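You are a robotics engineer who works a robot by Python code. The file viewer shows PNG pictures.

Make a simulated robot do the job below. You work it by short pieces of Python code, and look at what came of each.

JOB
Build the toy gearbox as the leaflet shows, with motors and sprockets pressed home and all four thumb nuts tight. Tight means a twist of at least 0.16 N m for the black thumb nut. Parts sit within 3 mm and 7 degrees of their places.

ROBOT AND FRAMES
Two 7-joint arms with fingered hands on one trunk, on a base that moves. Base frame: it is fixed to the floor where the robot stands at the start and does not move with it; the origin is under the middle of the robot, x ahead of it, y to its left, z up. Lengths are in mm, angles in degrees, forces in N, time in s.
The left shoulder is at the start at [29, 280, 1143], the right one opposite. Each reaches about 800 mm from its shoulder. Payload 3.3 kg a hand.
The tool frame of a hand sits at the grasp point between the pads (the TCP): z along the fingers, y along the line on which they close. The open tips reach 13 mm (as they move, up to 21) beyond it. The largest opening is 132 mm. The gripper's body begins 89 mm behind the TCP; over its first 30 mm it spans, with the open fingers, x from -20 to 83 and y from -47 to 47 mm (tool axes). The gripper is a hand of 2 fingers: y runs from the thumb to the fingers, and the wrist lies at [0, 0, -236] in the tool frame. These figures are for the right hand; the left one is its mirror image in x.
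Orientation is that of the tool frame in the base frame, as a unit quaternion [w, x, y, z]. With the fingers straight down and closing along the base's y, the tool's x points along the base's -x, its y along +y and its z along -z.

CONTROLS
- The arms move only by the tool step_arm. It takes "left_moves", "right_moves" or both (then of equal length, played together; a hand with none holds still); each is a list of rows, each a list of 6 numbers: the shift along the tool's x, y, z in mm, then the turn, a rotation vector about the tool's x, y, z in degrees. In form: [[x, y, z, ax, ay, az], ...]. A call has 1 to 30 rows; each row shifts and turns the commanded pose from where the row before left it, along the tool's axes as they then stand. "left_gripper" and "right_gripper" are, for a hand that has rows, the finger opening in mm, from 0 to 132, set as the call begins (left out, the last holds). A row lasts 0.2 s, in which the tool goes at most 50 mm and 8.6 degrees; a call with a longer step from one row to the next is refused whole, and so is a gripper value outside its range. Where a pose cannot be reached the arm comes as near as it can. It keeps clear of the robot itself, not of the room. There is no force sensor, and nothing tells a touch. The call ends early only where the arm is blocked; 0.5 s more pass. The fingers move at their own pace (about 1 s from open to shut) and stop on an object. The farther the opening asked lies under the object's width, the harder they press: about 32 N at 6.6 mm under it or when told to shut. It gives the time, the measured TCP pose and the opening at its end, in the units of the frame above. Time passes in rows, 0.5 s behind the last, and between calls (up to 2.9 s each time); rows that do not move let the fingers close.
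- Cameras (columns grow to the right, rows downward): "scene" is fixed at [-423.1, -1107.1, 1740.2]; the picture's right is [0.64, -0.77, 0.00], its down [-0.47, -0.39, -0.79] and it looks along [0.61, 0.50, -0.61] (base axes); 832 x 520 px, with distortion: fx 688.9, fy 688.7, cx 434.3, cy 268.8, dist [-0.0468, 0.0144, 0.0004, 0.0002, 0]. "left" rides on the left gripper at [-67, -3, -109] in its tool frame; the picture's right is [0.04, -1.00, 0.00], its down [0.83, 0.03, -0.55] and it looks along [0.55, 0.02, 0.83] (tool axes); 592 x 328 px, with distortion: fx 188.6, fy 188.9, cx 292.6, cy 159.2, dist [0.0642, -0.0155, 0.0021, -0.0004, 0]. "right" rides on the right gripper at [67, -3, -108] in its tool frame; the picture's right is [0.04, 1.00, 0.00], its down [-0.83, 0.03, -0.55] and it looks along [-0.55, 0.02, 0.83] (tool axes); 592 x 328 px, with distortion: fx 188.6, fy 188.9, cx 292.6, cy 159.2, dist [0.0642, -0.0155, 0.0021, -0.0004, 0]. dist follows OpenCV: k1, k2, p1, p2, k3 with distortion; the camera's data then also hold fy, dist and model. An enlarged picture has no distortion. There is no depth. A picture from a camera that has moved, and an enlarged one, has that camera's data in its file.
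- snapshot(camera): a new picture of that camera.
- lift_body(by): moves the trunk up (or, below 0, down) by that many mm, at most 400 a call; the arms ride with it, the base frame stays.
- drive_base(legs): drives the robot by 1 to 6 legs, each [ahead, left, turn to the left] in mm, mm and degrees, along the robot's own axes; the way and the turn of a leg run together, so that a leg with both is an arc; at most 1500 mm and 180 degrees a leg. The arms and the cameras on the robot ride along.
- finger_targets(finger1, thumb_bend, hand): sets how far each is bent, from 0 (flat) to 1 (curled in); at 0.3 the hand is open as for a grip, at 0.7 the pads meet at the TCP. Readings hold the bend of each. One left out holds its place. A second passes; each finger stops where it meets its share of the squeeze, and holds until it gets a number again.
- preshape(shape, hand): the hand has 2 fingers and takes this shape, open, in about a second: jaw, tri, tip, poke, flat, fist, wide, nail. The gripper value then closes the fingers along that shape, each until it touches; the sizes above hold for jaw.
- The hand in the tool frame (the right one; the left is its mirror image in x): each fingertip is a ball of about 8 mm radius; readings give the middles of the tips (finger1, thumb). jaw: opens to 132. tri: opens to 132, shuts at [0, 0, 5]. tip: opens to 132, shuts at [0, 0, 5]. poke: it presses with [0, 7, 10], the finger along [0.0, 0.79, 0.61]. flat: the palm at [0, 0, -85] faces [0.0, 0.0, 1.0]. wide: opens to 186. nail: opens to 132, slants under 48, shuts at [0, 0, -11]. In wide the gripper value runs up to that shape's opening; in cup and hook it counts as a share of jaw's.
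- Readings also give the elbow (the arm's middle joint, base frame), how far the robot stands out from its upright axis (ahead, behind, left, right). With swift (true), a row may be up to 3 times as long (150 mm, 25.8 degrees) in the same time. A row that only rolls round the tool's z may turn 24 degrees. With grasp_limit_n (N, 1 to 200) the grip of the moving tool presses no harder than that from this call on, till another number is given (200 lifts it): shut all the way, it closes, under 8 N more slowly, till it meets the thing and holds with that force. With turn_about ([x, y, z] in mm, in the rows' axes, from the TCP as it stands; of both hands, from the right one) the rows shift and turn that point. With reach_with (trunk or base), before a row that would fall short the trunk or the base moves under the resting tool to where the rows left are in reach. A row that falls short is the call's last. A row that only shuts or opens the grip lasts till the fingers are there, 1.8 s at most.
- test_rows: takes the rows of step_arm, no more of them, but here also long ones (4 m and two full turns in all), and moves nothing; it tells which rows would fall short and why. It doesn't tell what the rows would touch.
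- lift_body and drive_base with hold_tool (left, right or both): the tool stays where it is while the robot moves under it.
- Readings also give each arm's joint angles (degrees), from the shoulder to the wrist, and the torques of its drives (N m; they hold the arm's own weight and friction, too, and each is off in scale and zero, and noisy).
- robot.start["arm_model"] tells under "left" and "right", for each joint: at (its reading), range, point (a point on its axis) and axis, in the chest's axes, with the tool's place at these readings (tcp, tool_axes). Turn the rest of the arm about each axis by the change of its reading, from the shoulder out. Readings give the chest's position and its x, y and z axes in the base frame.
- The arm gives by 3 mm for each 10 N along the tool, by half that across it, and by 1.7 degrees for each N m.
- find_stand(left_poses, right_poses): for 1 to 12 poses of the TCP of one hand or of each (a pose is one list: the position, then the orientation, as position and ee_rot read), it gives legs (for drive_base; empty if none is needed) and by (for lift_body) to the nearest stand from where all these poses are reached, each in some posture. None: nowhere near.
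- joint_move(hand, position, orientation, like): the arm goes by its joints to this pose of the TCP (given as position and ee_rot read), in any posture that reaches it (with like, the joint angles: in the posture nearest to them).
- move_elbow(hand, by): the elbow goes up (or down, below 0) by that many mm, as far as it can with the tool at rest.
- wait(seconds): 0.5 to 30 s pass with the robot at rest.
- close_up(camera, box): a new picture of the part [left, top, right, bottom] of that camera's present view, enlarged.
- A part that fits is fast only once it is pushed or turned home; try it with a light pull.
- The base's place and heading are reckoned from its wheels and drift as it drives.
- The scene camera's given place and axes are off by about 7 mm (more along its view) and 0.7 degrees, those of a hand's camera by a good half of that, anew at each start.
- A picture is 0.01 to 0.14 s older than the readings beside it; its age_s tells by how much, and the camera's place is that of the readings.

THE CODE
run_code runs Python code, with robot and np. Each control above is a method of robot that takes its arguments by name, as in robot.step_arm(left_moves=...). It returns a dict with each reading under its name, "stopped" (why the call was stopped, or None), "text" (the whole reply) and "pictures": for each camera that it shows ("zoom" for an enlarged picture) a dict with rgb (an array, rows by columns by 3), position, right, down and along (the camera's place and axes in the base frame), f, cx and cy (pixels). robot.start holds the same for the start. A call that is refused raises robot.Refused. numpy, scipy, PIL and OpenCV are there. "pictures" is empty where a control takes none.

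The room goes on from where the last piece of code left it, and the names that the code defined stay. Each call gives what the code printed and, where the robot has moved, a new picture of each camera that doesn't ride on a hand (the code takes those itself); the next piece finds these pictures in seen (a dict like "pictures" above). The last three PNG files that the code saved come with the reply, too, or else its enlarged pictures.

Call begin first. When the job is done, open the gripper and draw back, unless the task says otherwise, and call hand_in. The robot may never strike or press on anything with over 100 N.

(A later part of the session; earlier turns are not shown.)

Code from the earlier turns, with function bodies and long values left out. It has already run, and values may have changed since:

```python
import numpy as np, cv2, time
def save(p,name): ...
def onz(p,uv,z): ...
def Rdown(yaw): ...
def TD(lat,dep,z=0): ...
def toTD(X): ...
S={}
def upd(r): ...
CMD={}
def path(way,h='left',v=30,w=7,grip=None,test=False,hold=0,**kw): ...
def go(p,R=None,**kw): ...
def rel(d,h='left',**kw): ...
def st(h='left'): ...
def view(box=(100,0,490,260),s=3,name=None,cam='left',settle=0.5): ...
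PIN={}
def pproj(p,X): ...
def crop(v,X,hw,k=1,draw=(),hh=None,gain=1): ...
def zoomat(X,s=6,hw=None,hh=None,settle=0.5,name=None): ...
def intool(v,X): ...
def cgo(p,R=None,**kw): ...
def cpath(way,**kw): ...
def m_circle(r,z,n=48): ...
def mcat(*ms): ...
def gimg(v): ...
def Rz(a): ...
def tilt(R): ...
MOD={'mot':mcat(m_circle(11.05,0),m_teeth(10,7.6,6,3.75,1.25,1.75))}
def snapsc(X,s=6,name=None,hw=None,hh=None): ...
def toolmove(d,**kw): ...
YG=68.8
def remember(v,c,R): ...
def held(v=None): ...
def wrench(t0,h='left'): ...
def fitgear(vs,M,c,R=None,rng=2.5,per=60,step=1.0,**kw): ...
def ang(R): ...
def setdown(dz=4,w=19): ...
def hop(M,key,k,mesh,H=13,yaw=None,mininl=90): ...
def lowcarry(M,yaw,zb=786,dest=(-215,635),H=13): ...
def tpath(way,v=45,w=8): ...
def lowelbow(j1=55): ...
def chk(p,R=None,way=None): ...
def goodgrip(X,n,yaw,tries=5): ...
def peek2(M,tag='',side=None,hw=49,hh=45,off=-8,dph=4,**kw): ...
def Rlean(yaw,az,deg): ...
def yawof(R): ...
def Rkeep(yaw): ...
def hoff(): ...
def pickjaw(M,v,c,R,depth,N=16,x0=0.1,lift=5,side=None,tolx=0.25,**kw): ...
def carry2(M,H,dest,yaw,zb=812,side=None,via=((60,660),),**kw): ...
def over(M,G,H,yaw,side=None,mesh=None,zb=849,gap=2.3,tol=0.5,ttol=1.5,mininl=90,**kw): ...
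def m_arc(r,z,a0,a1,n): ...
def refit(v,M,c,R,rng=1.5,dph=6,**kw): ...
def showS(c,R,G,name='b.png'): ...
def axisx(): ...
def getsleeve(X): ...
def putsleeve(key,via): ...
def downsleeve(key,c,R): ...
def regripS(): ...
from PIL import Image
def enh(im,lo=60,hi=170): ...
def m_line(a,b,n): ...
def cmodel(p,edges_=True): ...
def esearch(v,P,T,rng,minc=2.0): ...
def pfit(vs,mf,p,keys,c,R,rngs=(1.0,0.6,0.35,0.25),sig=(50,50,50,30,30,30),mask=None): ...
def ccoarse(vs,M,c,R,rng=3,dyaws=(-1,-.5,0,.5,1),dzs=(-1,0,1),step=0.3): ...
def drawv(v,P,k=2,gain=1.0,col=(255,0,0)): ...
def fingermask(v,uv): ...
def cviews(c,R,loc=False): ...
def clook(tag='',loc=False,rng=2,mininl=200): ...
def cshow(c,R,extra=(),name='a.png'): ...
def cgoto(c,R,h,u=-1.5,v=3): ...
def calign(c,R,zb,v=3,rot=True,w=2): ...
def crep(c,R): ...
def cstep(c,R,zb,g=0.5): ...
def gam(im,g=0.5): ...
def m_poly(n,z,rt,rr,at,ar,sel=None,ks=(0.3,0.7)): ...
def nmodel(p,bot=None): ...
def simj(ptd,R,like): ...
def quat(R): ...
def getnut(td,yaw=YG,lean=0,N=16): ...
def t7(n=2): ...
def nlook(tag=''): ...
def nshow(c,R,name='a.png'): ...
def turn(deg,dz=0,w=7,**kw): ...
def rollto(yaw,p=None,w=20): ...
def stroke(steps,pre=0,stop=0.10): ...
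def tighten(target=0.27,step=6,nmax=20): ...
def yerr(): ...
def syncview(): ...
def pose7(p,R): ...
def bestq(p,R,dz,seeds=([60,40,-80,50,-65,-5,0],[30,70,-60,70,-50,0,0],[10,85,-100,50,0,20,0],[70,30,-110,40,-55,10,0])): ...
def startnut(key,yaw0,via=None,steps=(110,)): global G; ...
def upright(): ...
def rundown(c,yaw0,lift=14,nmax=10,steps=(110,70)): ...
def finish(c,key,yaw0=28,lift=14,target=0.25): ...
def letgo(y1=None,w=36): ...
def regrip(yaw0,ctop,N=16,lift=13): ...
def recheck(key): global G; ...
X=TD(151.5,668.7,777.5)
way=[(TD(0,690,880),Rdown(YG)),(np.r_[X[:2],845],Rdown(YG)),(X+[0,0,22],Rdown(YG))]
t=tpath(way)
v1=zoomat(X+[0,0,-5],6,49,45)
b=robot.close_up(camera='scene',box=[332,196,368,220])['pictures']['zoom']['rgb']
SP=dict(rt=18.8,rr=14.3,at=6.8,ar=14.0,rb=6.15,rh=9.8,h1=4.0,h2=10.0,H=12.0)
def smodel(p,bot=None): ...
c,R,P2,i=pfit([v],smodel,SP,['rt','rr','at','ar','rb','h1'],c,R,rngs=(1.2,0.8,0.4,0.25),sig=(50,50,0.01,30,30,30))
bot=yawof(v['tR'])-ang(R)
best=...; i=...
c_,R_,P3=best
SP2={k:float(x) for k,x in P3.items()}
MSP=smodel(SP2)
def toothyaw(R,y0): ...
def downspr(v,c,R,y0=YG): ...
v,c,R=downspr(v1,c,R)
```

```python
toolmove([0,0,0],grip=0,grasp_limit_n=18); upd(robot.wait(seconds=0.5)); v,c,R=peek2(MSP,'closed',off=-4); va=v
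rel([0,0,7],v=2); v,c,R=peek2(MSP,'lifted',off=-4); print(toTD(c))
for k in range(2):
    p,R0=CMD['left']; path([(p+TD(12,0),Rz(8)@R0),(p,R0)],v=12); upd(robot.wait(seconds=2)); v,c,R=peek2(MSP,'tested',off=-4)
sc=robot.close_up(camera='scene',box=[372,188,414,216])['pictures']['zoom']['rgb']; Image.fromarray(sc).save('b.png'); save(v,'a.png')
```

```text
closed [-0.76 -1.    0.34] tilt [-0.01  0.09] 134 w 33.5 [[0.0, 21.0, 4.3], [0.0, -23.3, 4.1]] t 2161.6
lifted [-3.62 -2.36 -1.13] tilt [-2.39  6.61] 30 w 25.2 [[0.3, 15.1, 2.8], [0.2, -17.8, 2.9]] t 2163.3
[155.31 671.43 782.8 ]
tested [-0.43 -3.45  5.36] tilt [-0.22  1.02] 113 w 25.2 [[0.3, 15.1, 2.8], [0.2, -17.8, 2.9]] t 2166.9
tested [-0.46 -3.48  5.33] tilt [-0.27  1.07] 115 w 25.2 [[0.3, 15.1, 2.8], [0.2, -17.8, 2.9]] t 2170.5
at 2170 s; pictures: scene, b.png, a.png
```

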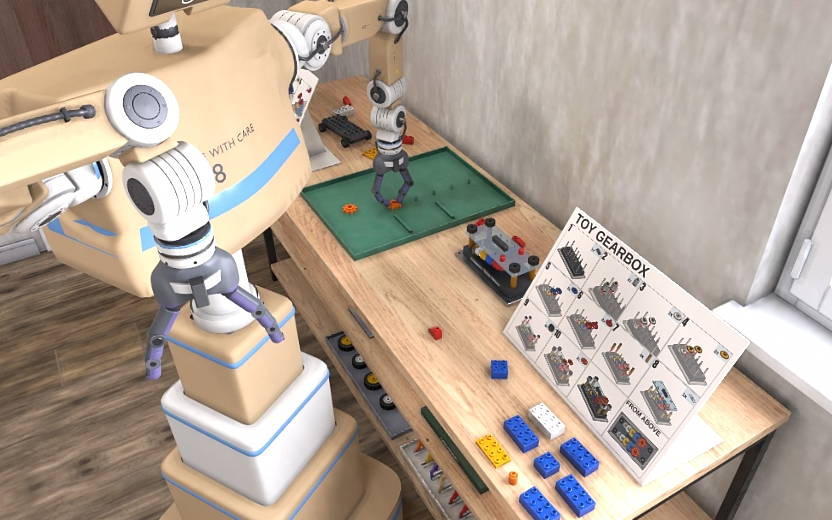

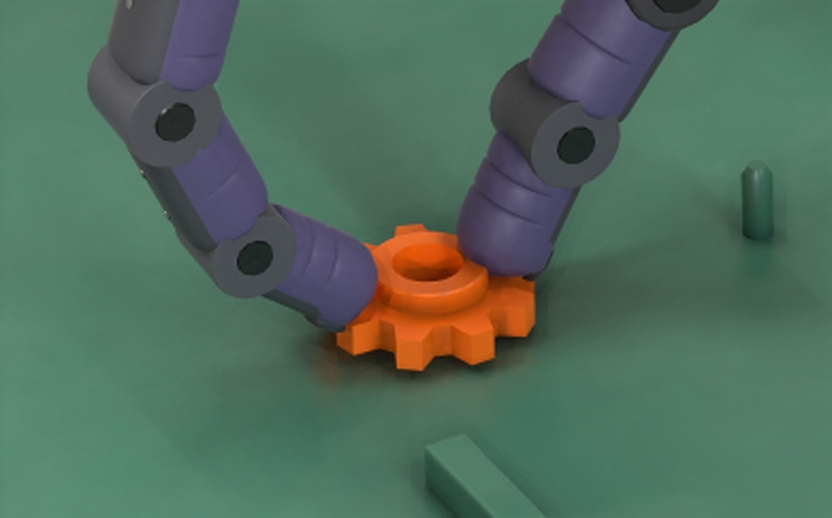

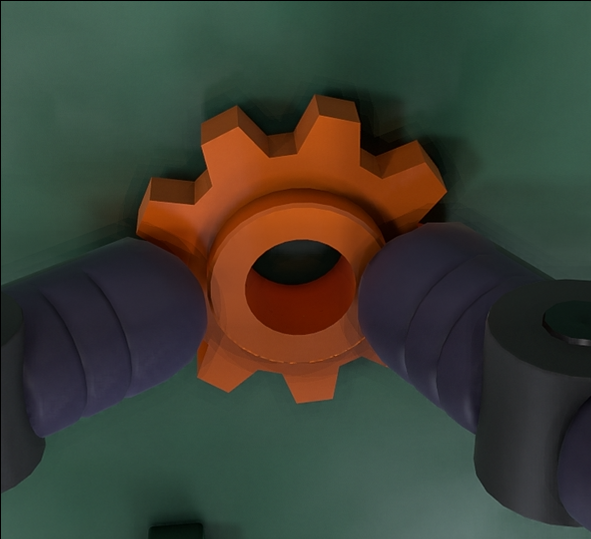

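```python
print(toTD(c))
toolmove([0,0,0],grip=46); rel([0,0,10],v=4); rel([0,0,45],v=12)
Xs=np.r_[c[:2],777.5]
upd(robot.preshape(shape='nail',hand='left')); toolmove([0,0,0],grip=43); print(S['left_fingertips'],S['left_grip_width'])
v=zoomat(Xs+[0,0,-4],6,49,45); c,R,i=fitgear([v],MSP,Xs,rng=6,per=40,step=1.5); print(toTD(c),tilt(R),ang(R),i); Xs=c.copy(); Rs=R.copy()
# side view of the fingers from the scene camera
go(CMD['left'][0],Rdown(39),w=6); ims=[]
for w_ in (43,33):
    toolmove([0,0,0],grip=w_); upd(robot.wait(seconds=0.5)); print(w_,S['left_fingertips'],S['left_grip_width'])
    tp=np.array(S['left_position']); sc=snapsc(tp+[0,0,20],hw=36,hh=22); Rt_=CMD['left'][1]
    grid=np.array([tp+Rt_@[0,y,z] for y in range(-70,71,10) for z in range(-40,1,10)])
    ims.append(drawv(sc,[grid,np.array([tp+Rt_@f for f in S['left_fingertips']])],k=2))
Image.fromarray(np.vstack([i_[:1000,:1600] for i_ in ims])).resize((1200,int(1200*sum(i_[:1000].shape[0] for i_ in ims)/ims[0][:,:1600].shape[1]))).save('a.png')
```

```text
[151.8  672.12 775.54]
[[0.3, 26.3, -10.4], [0.7, -30.2, -11.4]] 38.5
[153.08 672.31 776.64] [-0.02  0.1 ] 10.357395707710706 {'n': 156, 'inl': 156, 'med': 0.008}
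43 [[-0.5, 30.2, -10.1], [0.7, -30.2, -11.4]] 41.0
33 [[0.4, 24.5, -10.0], [0.2, -25.0, -11.1]] 32.1
at 2181 s; pictures: scene, a.png
```

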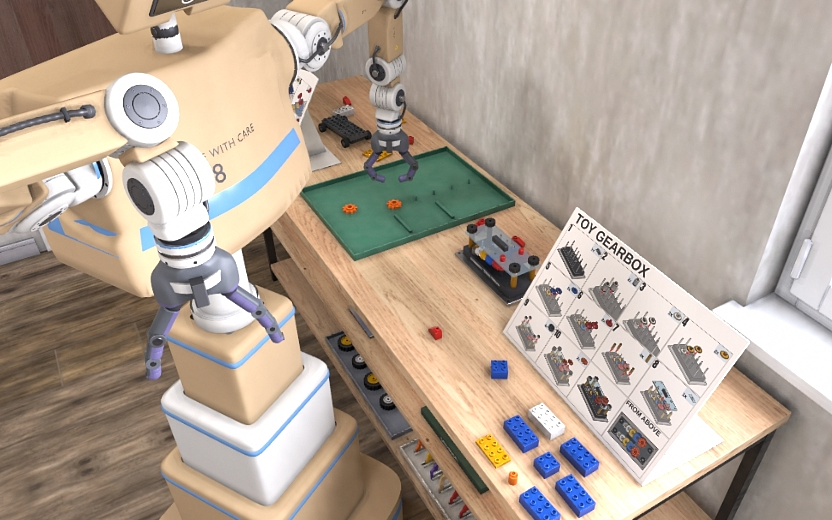

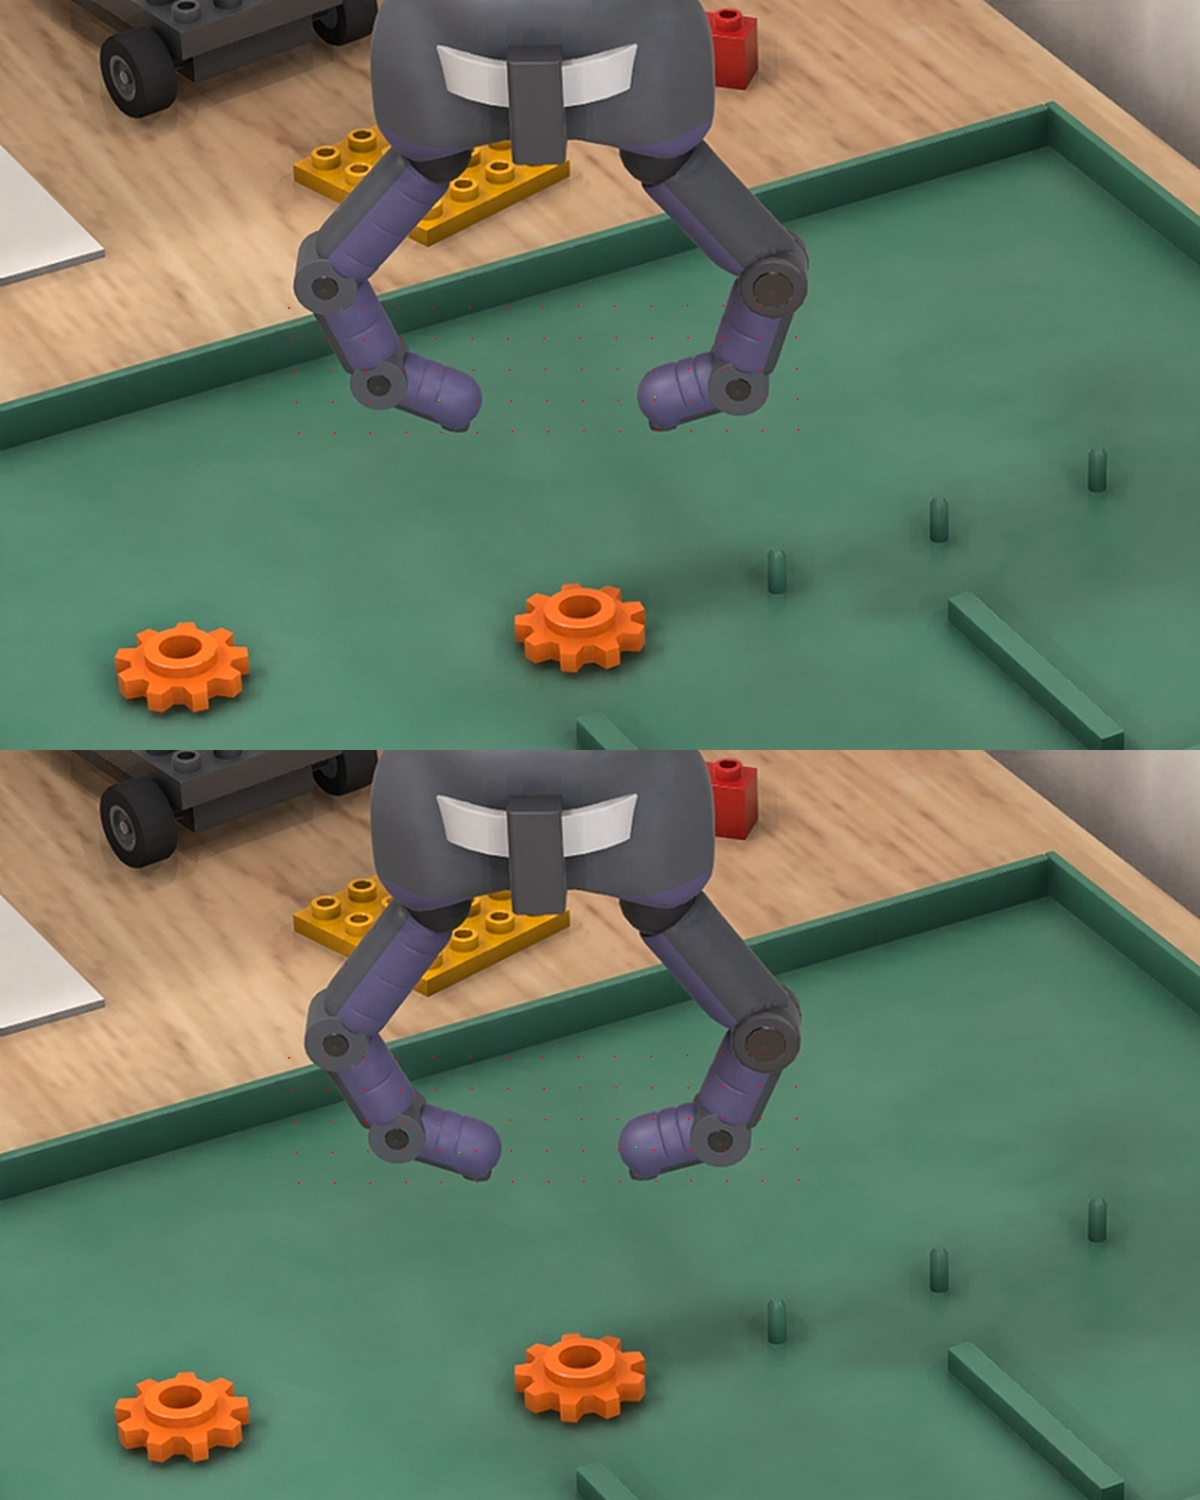

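```python
def downspr2(X,y0=YG,zs=(-8,-11.5,-12.5,-13.3,-14.1,-14.9)):
    cgo(X+[0,0,8],Rdown(y0),v=10,grip=44)
    v=zoomat(X+[0,0,-4],6,49,45); c,R,i=fitgear([v],MSP,X,rng=4,per=40,step=1.5); print(toTD(c),tilt(R),i); remember(v,c,R); assert i['inl']>120
    tq=list(S['left_joint torques']); prev=None
    for zt in zs:
        h=S['held'][0]; d=h-np.array([0.2,-0.3,zt])
        if zt<-12: d[:2]*=0.6; d[2]=min(d[2],1.2)
        toolmove(d,v=3 if zt>-12 else 1.5); S['held']=(h-d,S['held'][1]); v,c,R=peek2(MSP,'dn %.1f'%zt,off=-4); F=wrench(tq); print('    F',F,'cmd z %.1f'%CMD['left'][0][2])
        if zt>-12: tq=list(S['left_joint torques'])
        elif F[2]>2.2: break
    return v,c,R
v,c,R=downspr2(Xs); save(v,'a.png')
```

```text
[152.46 672.59 776.07] [0.05 0.01] {'n': 156, 'inl': 155, 'med': 0.008}
dn -8.0 [ 0.79 -0.11 -7.11] tilt [0.01 0.02] 155 w 42.3 [[0.3, 29.6, -10.8], [-0.3, -31.5, -10.6]] t 2185.5
    F [-0.2  -0.18  1.36] cmd z 771.5
dn -11.5 [  0.42  -0.29 -11.93] tilt [-0.01  0.07] 154 w 42.3 [[0.3, 29.6, -10.8], [-0.3, -31.5, -10.6]] t 2186.6
    F [ 0.1  -0.05 -0.34] cmd z 767.1
dn -12.5 [ -0.23  -0.51 -12.45] tilt [-0.    0.04] 155 w 42.3 [[0.3, 29.6, -10.8], [-0.3, -31.5, -10.6]] t 2187.6
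    F [-0.01 -0.04  1.07] cmd z 766.5
dn -13.3 [  0.01  -0.32 -12.99] tilt [0.02 0.04] 155 w 42.3 [[0.3, 29.6, -10.8], [-0.3, -31.5, -10.6]] t 2188.5
    F [-0.02 -0.05  0.98] cmd z 765.7
dn -14.1 [  0.21  -0.12 -14.54] tilt [ 0.02 -0.06] 155 w 42.3 [[0.3, 29.6, -10.8], [-0.3, -31.5, -10.6]] t 2189.5
    F [ 0.01 -0.17  0.91] cmd z 764.6
dn -14.9 [  0.22  -0.07 -14.54] tilt [-0.   -0.07] 154 w 42.3 [[0.3, 29.6, -10.8], [-0.3, -31.5, -10.6]] t 2190.3
    F [-0.05 -0.    0.84] cmd z 764.2
at 2190 s; pictures: scene, a.png
```

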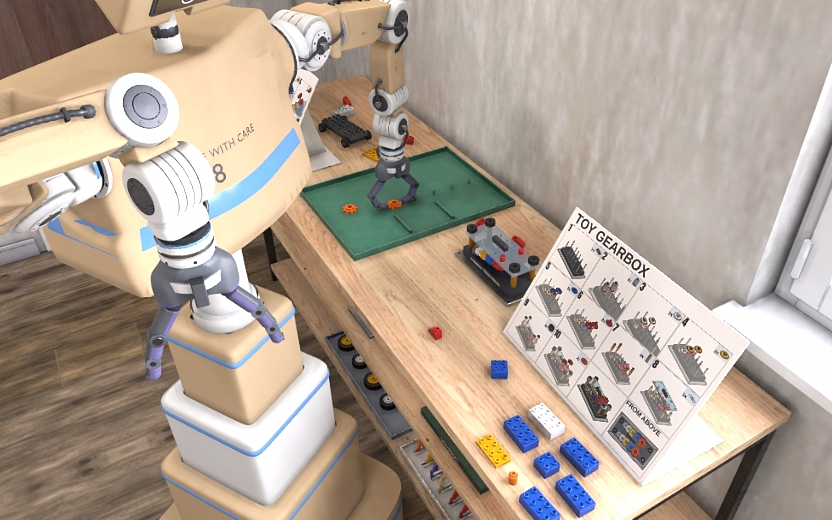

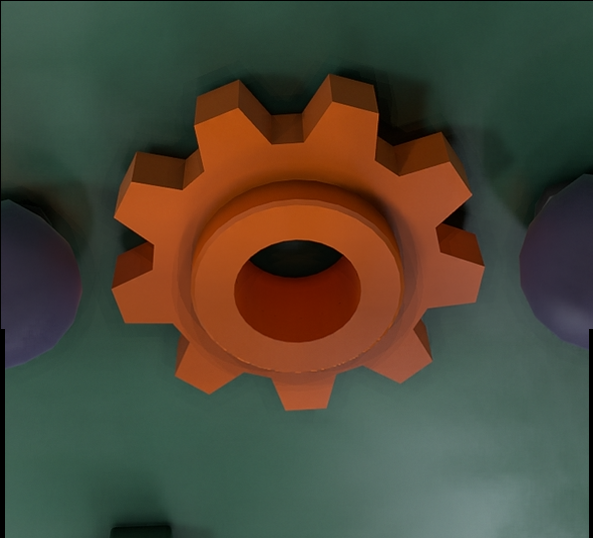

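```python
tq=list(S['left_joint torques'])
for k in range(4):
    toolmove([0,0,0.7],v=1); upd(robot.wait(seconds=0.5)); v,c,R=peek2(MSP,'dn',off=-4); F=wrench(tq); print('    F',F,'cmd z %.1f'%CMD['left'][0][2])
    if F[2]>1.5: break
toolmove([0,0,0],grip=0,grasp_limit_n=14); upd(robot.wait(seconds=1.0)); v,c,R=peek2(MSP,'closed',off=-4); print(wrench(tq))
rel([0,0,4.5],v=2.5); v,c,R=peek2(MSP,'lifted',off=-4,rng=3); print(toTD(c))
sc=robot.close_up(camera='scene',box=[366,184,422,220])['pictures']['zoom']['rgb']; Image.fromarray(sc).save('b.png'); save(v,'a.png')
```

```text
dn [  0.46   0.14 -15.02] tilt [ 0.   -0.02] 154 w 42.3 [[0.3, 29.6, -10.8], [-0.3, -31.5, -10.6]] t 2191.7
    F [ 0.02 -0.06 -0.24] cmd z 763.5
dn [  0.46  -0.52 -15.39] tilt [-0.    0.02] 155 w 42.8 [[0.3, 29.6, -10.8], [-0.3, -31.5, -10.6]] t 2193.3
    F [-0.22 -0.32  1.14] cmd z 762.8
dn [  0.51  -0.41 -15.58] tilt [-0.01  0.01] 155 w 42.8 [[0.3, 29.6, -10.8], [-0.3, -31.5, -10.6]] t 2194.7
    F [-0.72 -0.62  3.81] cmd z 762.1
closed [  0.93  -1.28 -16.8 ] tilt [0.01 1.81] 141 w 29.9 [[0.4, 21.0, -12.8], [0.0, -23.8, -11.4]] t 2196.9
[-0.13  0.22  1.78]
lifted [  0.94  -1.85 -15.79] tilt [-0.2   4.96] 140 w 29.0 [[0.4, 21.0, -12.8], [0.0, -23.8, -11.4]] t 2198.1
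[152.45 674.08 779.93]
at 2198 s; pictures: scene, b.png, a.png
```

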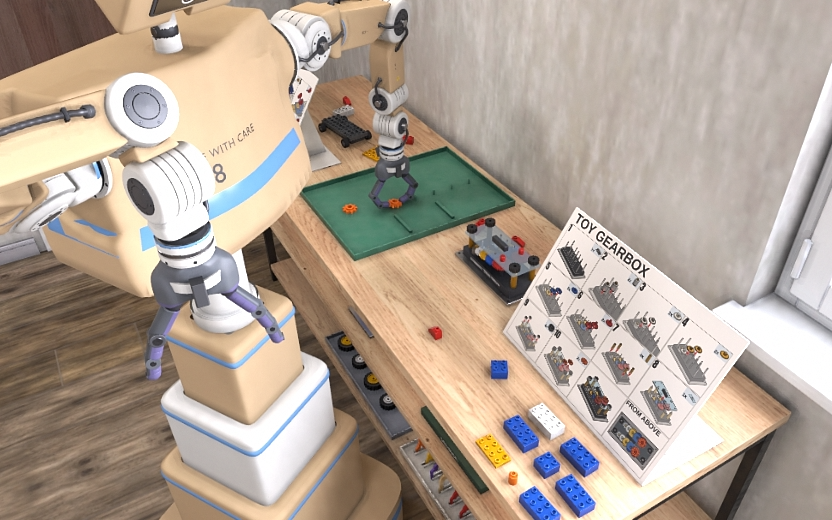

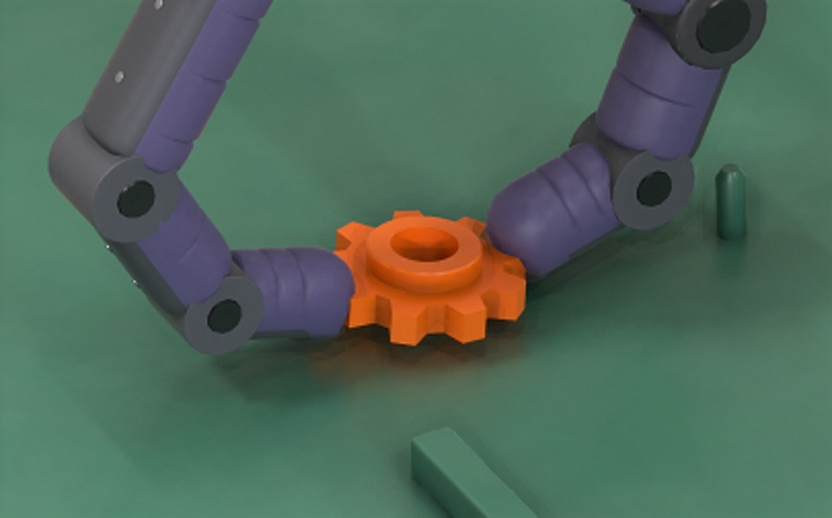

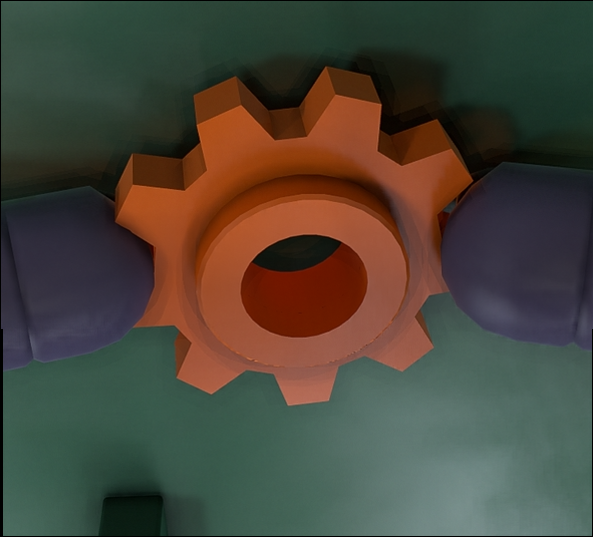

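```python
for k in range(3):
    p,R0=CMD['left']; path([(p+TD(12,0),Rz(8)@R0),(p,R0)],v=12); upd(robot.wait(seconds=2)); v,c,R=peek2(MSP,'tested',off=-4,rng=3)
sc=robot.close_up(camera='scene',box=[366,184,422,220])['pictures']['zoom']['rgb']; Image.fromarray(sc).save('b.png'); save(v,'a.png')
```

```text
tested [  0.93  -1.43 -15.35] tilt [-0.01  3.94] 140 w 28.5 [[-0.3, 20.9, -12.0], [-0.5, -23.0, -12.7]] t 2201.9
tested [  0.92  -1.48 -15.3 ] tilt [-0.16  4.08] 139 w 28.4 [[-0.3, 20.9, -12.0], [-0.5, -23.0, -12.7]] t 2205.5
tested [  0.86  -2.61 -13.79] tilt [-0.42 10.15] 140 w 27.4 [[-0.3, 20.6, -11.9], [0.7, -23.3, -10.5]] t 2209.3
at 2209 s; pictures: scene, b.png, a.png
```

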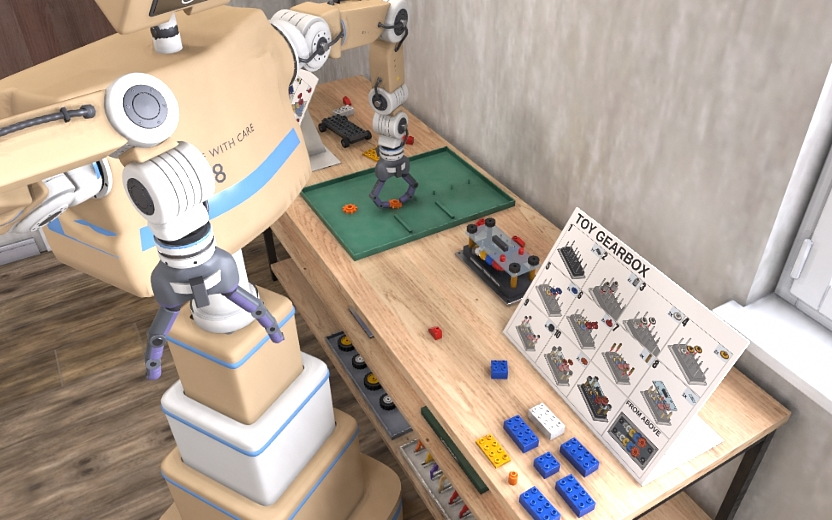

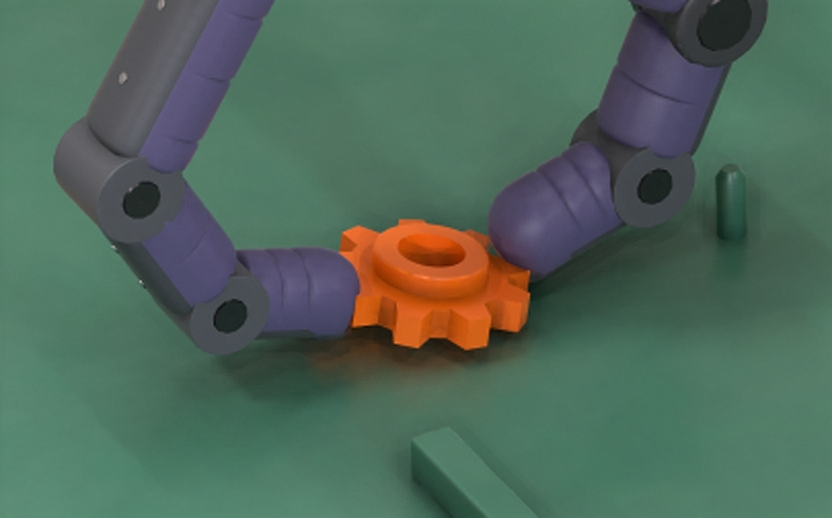

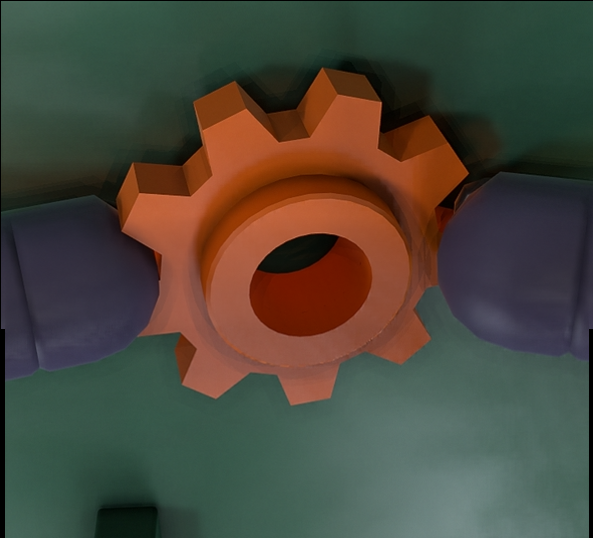

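```python
print(toTD(c)); rel([0,0,-2.5],v=1.5); toolmove([0,0,0],grip=44); rel([0,0,8],v=4)
Xs=np.r_[c[:2],777]; v=zoomat(Xs+[0,0,-4],6,49,45); c,R,i=fitgear([v],MSP,Xs,rng=4,per=40,step=1.5); print(toTD(c),tilt(R),i); Xs=c.copy()
rel([0,0,20],v=10); cgo(TD(70,660,800),Rdown(YG),v=20); st()
w=view((150,20,440,240),4); save(w,'a.png')
```

```text
[152.85 675.03 778.11]
[151.87 672.58 775.62] [ 0.04 -0.02] {'n': 156, 'inl': 154, 'med': 0.007}
left p [ 642.8 -156.3  797.8] TD [ 70.68 657.74 797.8 ] yaw 69.1 err [-1.89  1.41 -2.2  -0.32  0.06  0.26] w 42.5 q [4.8, 93.6, -83.5, 103.7, -10.8, -10.0, -29.3] chz 1311.0 t 2214.4
at 2215 s; pictures: scene, a.png
```

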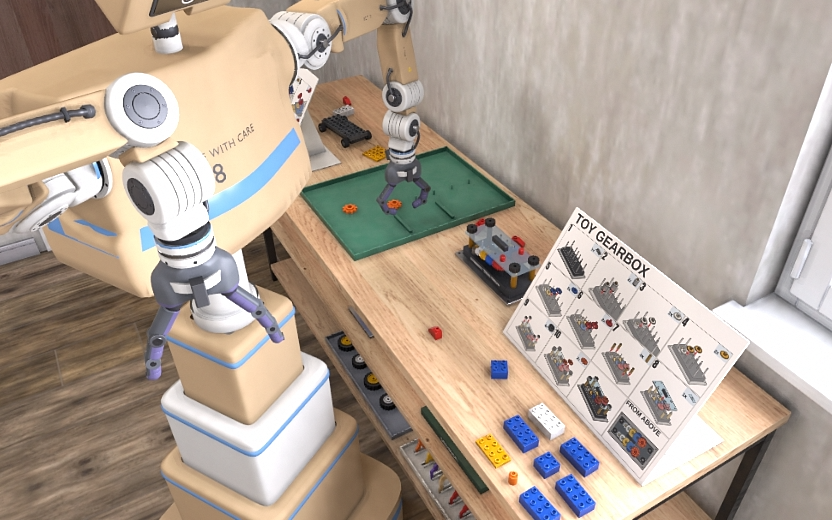

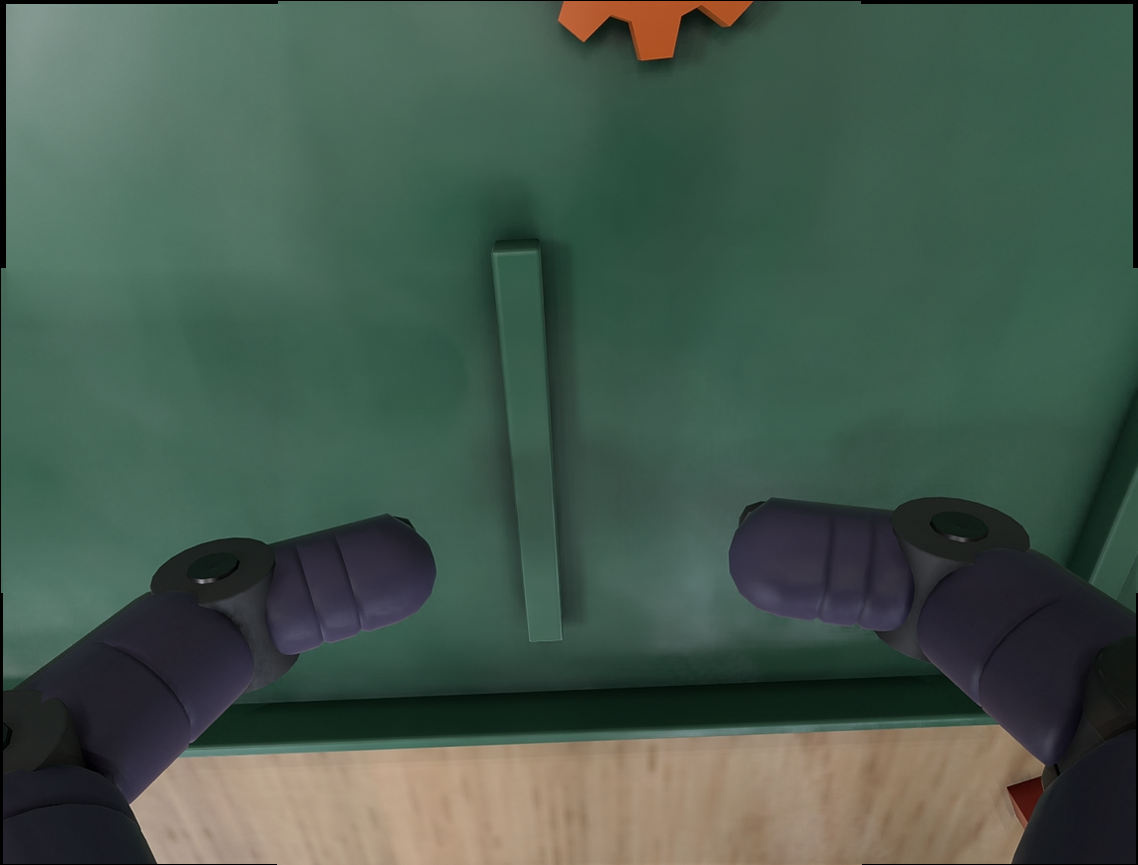

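```python
Q=np.array([onz(w,np.array(q,float),772.0) for q in ((492,252),(541,250),(529,641),(563,640))]); print([toTD(q) for q in Q])
def rmodel(p): return mcat(m_line((-p['L']+2,p['W'],0),(p['L']-2,p['W'],0),40),m_line((-p['L']+2,-p['W'],0),(p['L']-2,-p['W'],0),40),m_line((-p['L'],-2.5,0),(-p['L'],2.5,0),6),m_line((p['L'],-2.5,0),(p['L'],2.5,0),6))
d=Q[:2].mean(0)-Q[2:].mean(0); cr=Q.mean(0); Rr_=Rz(np.degrees(np.arctan2(d[1],d[0])))
RP=dict(L=np.linalg.norm(d)/2,W=4.0)
cr,Rr_,RP,i=pfit([w],rmodel,RP,['L','W'],cr,Rr_,rngs=(0.8,0.5,0.3),sig=(50,50,0.01,0.01,0.01,30)); print(toTD(cr),ang(Rr_),RP,i, 'tp-cmd',toTD(w['tp']-CMD['left'][0]))
MRAIL=rmodel(RP); Image.fromarray(drawv(w,[MRAIL[0]@Rr_.T+cr],k=2,gain=1.4)[400:1400,800:1400]).save('a.png')
```

```text
[array([107.69, 646.36, 772.  ]), array([107.46, 654.4 , 772.  ]), array([ 23.65, 645.03, 772.  ]), array([ 23.39, 652.71, 772.  ])]
[ 65.51 649.54 772.  ] 68.98993630516439 {'L': np.float64(42.087240140847356), 'W': np.float64(3.8235190559947783)} {'n': 90, 'inl': 52, 'med': 0.062} tp-cmd [ 0.61 -2.15 -2.17]
at 2215 s; pictures: a.png
```

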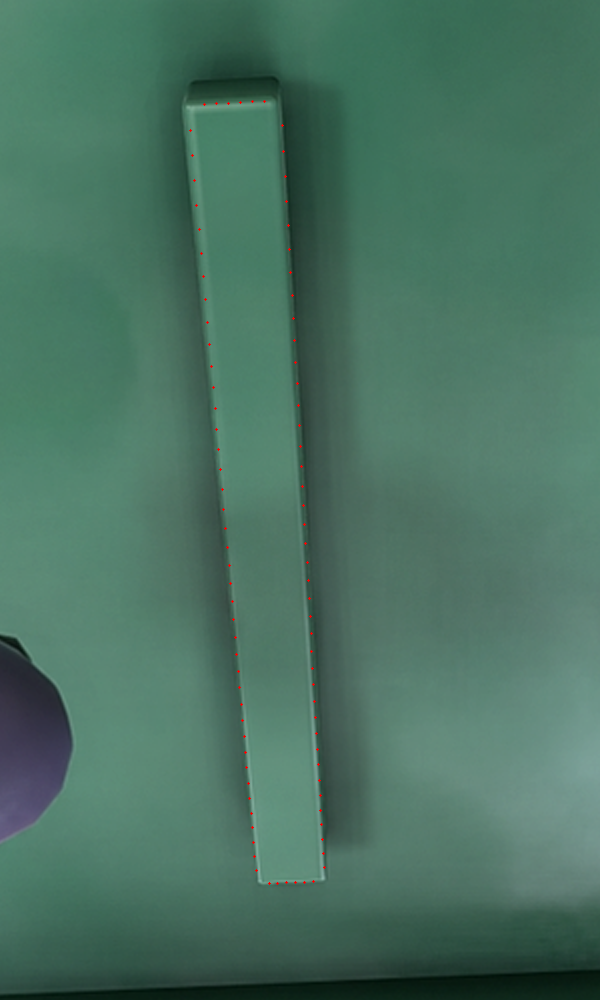

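```python
RAILC=cr-(w['tp']-CMD['left'][0]); RAILR=Rr_.copy(); print(toTD(RAILC))
def nailpick(X,y0=YG):
    v,c,R=downspr2(X,y0,zs=(-8,-11.5,-13,-14.2,-14.9)); tq=list(S['left_joint torques']); F=[0,0,0]
    for k in range(4):
        toolmove([0,0,0.7],v=1); upd(robot.wait(seconds=0.5)); v,c,R=peek2(MSP,'dn',off=-4); F=wrench(tq); print('    F',F,'cmd z %.1f'%CMD['left'][0][2])
        if F[2]>1.5 or k==3: break
    S['ztop0']=CMD['left'][0][2]+hoff()[2]+max(F[2],0)*0.3
    toolmove([0,0,0],grip=0,grasp_limit_n=12); upd(robot.wait(seconds=0.5)); v,c,R=peek2(MSP,'closed',off=-4); return v,c,R
def torail():
    p=CMD['left'][0]; T_=RAILC+RAILR@[3,0,0]; z=S['ztop0']+7+3.5-hoff()[2]; Rn=Rkeep(ang(RAILR)); o=Rn@S['held'][0]
    path([(np.r_[p[:2],z],None)],v=4); v,c,R=peek2(MSP,'lifted',off=-4,rng=3)
    assert abs(S['held'][0][2]+15.5)<2.2 and np.abs(tilt(R)).max()<8
    path([(np.r_[(T_-o)[:2],z],Rn)],v=15,w=5)
    v=zoomat(held()[0]+[0,0,-6],6,49,62); c,R,i=refit(v,MSP,*held(v),rng=3,dph=4); remember(v,c,R)
    c0=RAILC+(v['tp']-CMD['left'][0]); cr_,Rr2,_,j=pfit([v],lambda p:MRAIL,{},[],c0,RAILR,rngs=(1.2,0.7,0.4),sig=(3,3,0.01,0.01,0.01,0.5))
    b=c+R@[0,0,-11.3]; off=(Rr2.T@(b-cr_)); print('over rail',off,'tilt',tilt(R),i,j,intool(v,c))
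    Image.fromarray(drawv(v,[MRAIL[0]@Rr2.T+cr_,MSP[0]@R.T+c],k=1)).save('b.png')
    assert i['inl']>100 and abs(off[1])<4
    gap=CMD['left'][0][2]+hoff()[2]-(S['ztop0']+7); print('gap',gap)
    rel(Rr2@[0,-off[1],0],v=2); rel([0,0,-(gap-0.2)],v=1.5); toolmove([0,0,0],grip=44); rel([0,0,6],v=3); rel([0,0,10],v=6)
    X=np.r_[(cr_+Rr2@[off[0],0,0])[:2],cr_[2]+11.5]
    v=zoomat(X+[0,0,-6],6,49,62); c,R,i=fitgear([v],MSP,X,rng=4,per=40,step=1.5); c0=RAILC+(v['tp']-CMD['left'][0])
    cr_,Rr2,_,j=pfit([v],lambda p:MRAIL,{},[],c0,RAILR,rngs=(1.2,0.7,0.4),sig=(3,3,0.01,0.01,0.01,0.5))
    print('on rail',Rr2.T@(c-cr_),tilt(R),i); save(v,'a.png'); return v,c,R
rel([0,0,0]) if False else None
cgo(np.r_[Xs[:2],800],Rdown(YG),v=20)
v,c,R=nailpick(np.r_[Xs[:2],777]); v,c,R=torail(); Xr=c.copy()
```

```text
[ 64.91 651.69 774.17]
[151.59 672.02 776.58] [-0.04 -0.07] {'n': 156, 'inl': 155, 'med': 0.007}
dn -8.0 [ 0.01  0.51 -7.5 ] tilt [-0.03  0.06] 154 w 42.5 [[-0.1, 30.0, -11.2], [0.2, -30.1, -11.0]] t 2219.5
    F [0.03 0.12 0.29] cmd z 770.9
dn -11.5 [  0.4   -0.23 -11.5 ] tilt [-0.03  0.05] 154 w 42.5 [[0.6, 30.5, -11.0], [0.2, -30.1, -11.0]] t 2220.9
    F [-0.13 -0.04  0.16] cmd z 766.9
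dn -13.0 [ -0.27  -0.45 -13.05] tilt [0.04 0.03] 154 w 42.5 [[0.6, 30.5, -11.0], [0.2, -30.1, -11.0]] t 2221.8
    F [-0.07 -0.08  0.9 ] cmd z 765.7
dn -14.2 [  0.11  -0.01 -13.82] tilt [0.02 0.11] 155 w 42.5 [[0.4, 29.9, -10.4], [0.2, -30.1, -11.0]] t 2222.8
    F [-0.03 -0.12  0.83] cmd z 764.6
dn -14.9 [  0.77  -0.67 -15.04] tilt [-0.    0.03] 154 w 42.3 [[0.4, 29.9, -10.4], [0.2, -30.1, -11.0]] t 2223.8
    F [-0.33 -0.24  1.98] cmd z 763.5
dn [  0.77  -0.66 -15.04] tilt [0.   0.03] 154 w 42.3 [[0.4, 29.9, -10.4], [0.2, -30.1, -11.0]] t 2225.1
    F [-0.02 -0.05 -0.11] cmd z 762.8
dn [  0.82  -0.72 -15.58] tilt [0.02 0.05] 154 w 42.5 [[0.4, 29.9, -10.4], [0.2, -30.1, -11.0]] t 2226.5
    F [-0.22 -0.56  1.9 ] cmd z 762.1
closed [  1.08  -0.67 -16.57] tilt [0.23 1.01] 140 w 30.2 [[0.4, 22.5, -12.2], [-0.7, -22.1, -12.5]] t 2228.2
lifted [  1.1   -0.83 -16.21] tilt [0.05 1.91] 140 w 30.3 [[0.4, 22.5, -12.2], [-0.7, -22.1, -12.5]] t 2229.6
over rail [ 2.06 -0.35  2.75] tilt [-0.05  2.57] {'n': 143, 'inl': 141, 'med': 0.009} {'n': 43, 'inl': 24, 'med': 0.068} [  1.07  -0.95 -16.03]
gap 2.966911670148761
on rail [ 3.24 -0.7  12.75] [0.01 0.08] {'n': 156, 'inl': 155, 'med': 0.006}
at 2236 s; pictures: scene, b.png, a.png
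```

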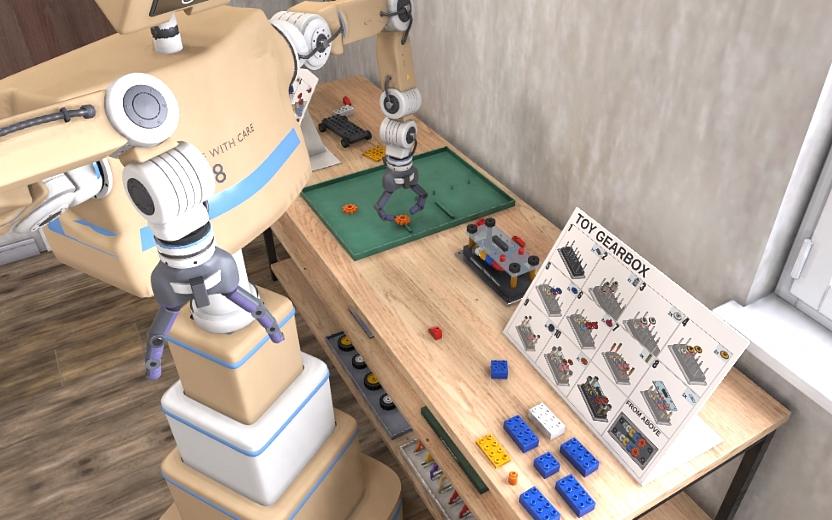

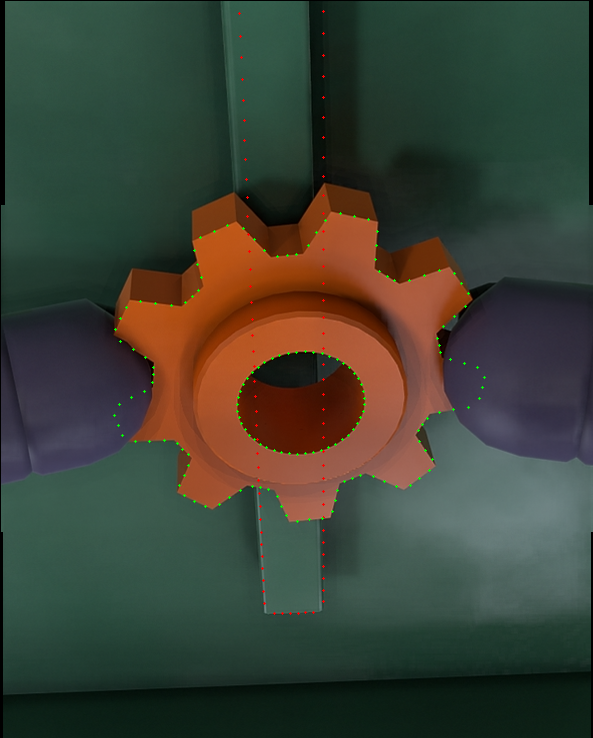

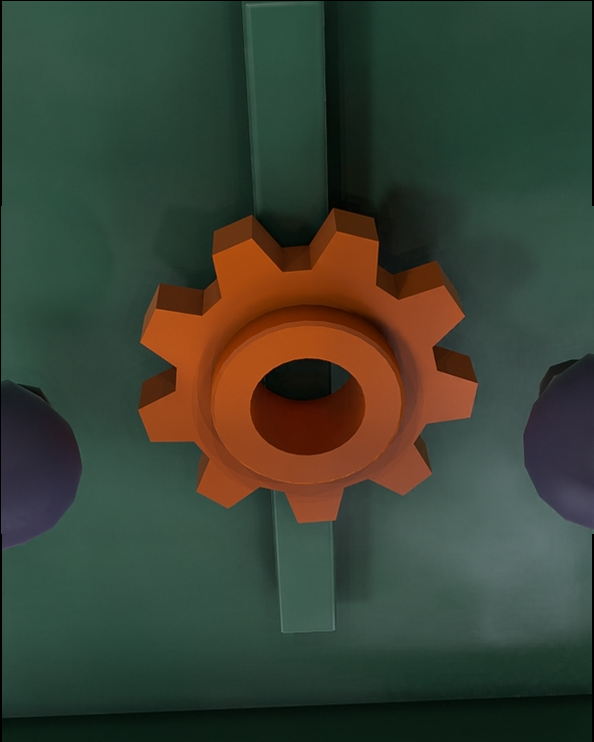

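```python
def jawspr(Xr):
    cgo(np.r_[CMD['left'][0][:2],840],v=12); upd(robot.preshape(shape='jaw',hand='left')); toolmove([0,0,0],grip=44); upd(robot.wait(seconds=0.5))
    cgo(Xr+[0,0,18],Rdown(YG),v=8)
    v=zoomat(Xr+[0,0,-5],6,49,45); c,R,i=fitgear([v],MSP,Xr,rng=4,per=40,step=1.5); print(toTD(c),tilt(R),i,S['left_fingertips']); assert i['inl']>120
    c,R,ok=pickjaw(MSP,v,c,R,6.5,N=18,off=-4,x0=0.2,tolx=0.4,lift=4); 
    p,R0=CMD['left']; path([(p+TD(12,0),Rz(8)@R0),(p,R0)],v=12); upd(robot.wait(seconds=2)); v,c,R=peek2(MSP,'tested',off=-4,rng=3); return ok
ok=jawspr(Xr); print(ok)
```

```text
[ 68.55 650.76 784.76] [0.   0.02] {'n': 155, 'inl': 155, 'med': 0.008} [[0.3, 28.7, 5.7], [0.3, -31.3, 4.7]]
want [ 0.2 -0.2 -1.8]
down [-0.19 -0.94 -1.3 ] tilt [-0.05  0.08] 155 w 44.0 [[0.3, 28.7, 5.7], [0.3, -31.3, 4.7]] t 2244.8
down [ 0.88 -0.22 -1.81] tilt [-0.09  0.17] 155 w 44.0 [[0.3, 28.7, 5.7], [0.3, -31.3, 4.7]] t 2245.6
down [ 0.85 -0.16 -1.82] tilt [-0.11  0.16] 156 w 44.0 [[0.3, 28.7, 5.7], [0.3, -31.3, 4.7]] t 2246.4
down [-0.37  0.49 -2.34] tilt [-0.04  0.03] 154 w 44.0 [[0.3, 28.7, 5.7], [0.3, -31.3, 4.7]] t 2247.3
down [ 0.29 -0.79 -1.46] tilt [-0.09  0.01] 155 w 44.0 [[0.3, 28.7, 5.7], [0.3, -31.3, 4.7]] t 2248.3
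closed [-0.26  0.1  -2.19] tilt [-0.05 -0.19] 141 w 29.2 [[0.0, 22.1, 5.0], [0.2, -21.6, 4.5]] t 2250.6
lifted [-0.27  0.1  -2.19] tilt [ 0.11 -0.27] 141 w 29.2 [[0.0, 22.1, 5.0], [0.2, -21.6, 4.5]] t 2251.8
tested [-0.28  0.1  -2.2 ] tilt [ 0.03 -0.13] 140 w 29.2 [[0.0, 22.1, 5.0], [0.2, -21.6, 4.5]] t 2254.1
tested [-0.28  0.11 -2.2 ] tilt [ 0.1  -0.06] 141 w 29.2 [[0.0, 22.1, 5.0], [0.2, -21.6, 4.5]] t 2257.9
True
at 2258 s; pictures: scene, c.png
```

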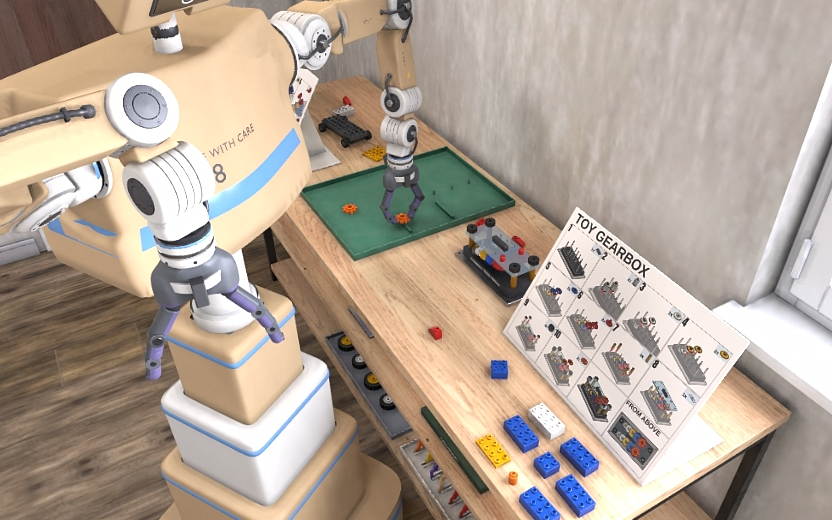

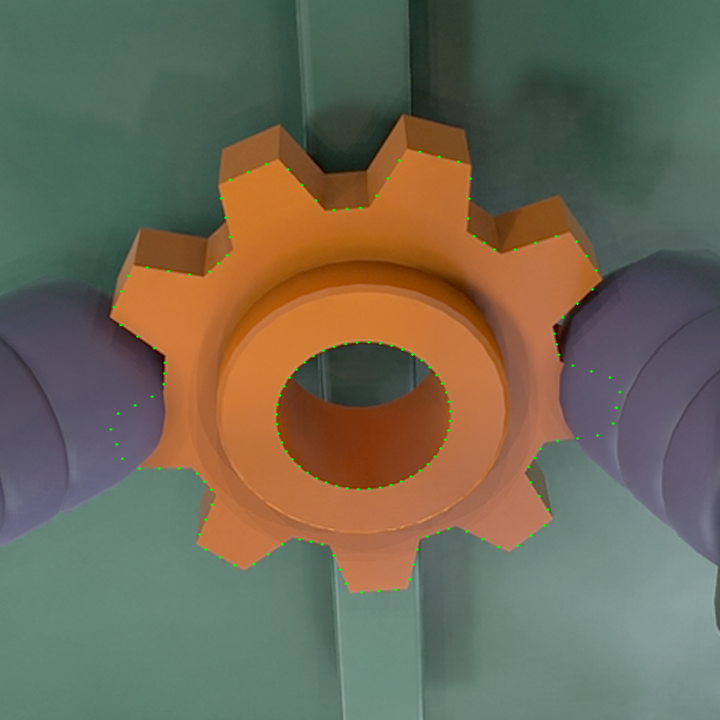

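```python
HP=11.6
ok=carry2(MSP,HP,(-130,640),YG,zb=795,via=((0,645),),off=-4); print(ok); assert ok
G=np.r_[PIN['B4'][:2],844.7]
c,R=over(MSP,G,HP,YG,zb=858,gap=2.0,tol=0.6,ttol=0.7,mininl=100); syncview()
```

```text
carried [-0.25  0.13 -2.05] tilt [-0.01 -0.19] 137 w 29.2 [[0.0, 22.1, 5.0], [0.2, -21.6, 4.5]] t 2261.1
left p [ 558.4 -338.6  802.9] TD [-129.43  640.08  802.9 ] yaw 68.8 err [ 0.27  0.51 -1.5  -0.16  0.03  0.01] w 29.2 q [26.7, 70.5, -63.3, 104.6, -58.9, -25.5, -9.8] chz 1310.6 t 2261.1
True
{'n': 138, 'inl': 134, 'med': 0.02} in tool [-0.19  0.14 -1.95] tp-cmd [-0.07  0.02  0.38] w 29.2
part-goal lat -0.17 dep 0.07 z 13.58 tilt [ 0.18 -0.27]
{'n': 139, 'inl': 135, 'med': 0.012} in tool [-0.2   0.14 -1.99] tp-cmd [-0.44 -0.16 -0.  ] w 29.2
part-goal lat -0.34 dep -0.12 z 1.67 tilt [-0.05 -0.29]
at 2267 s; pictures: scene, c.png, b.png
```

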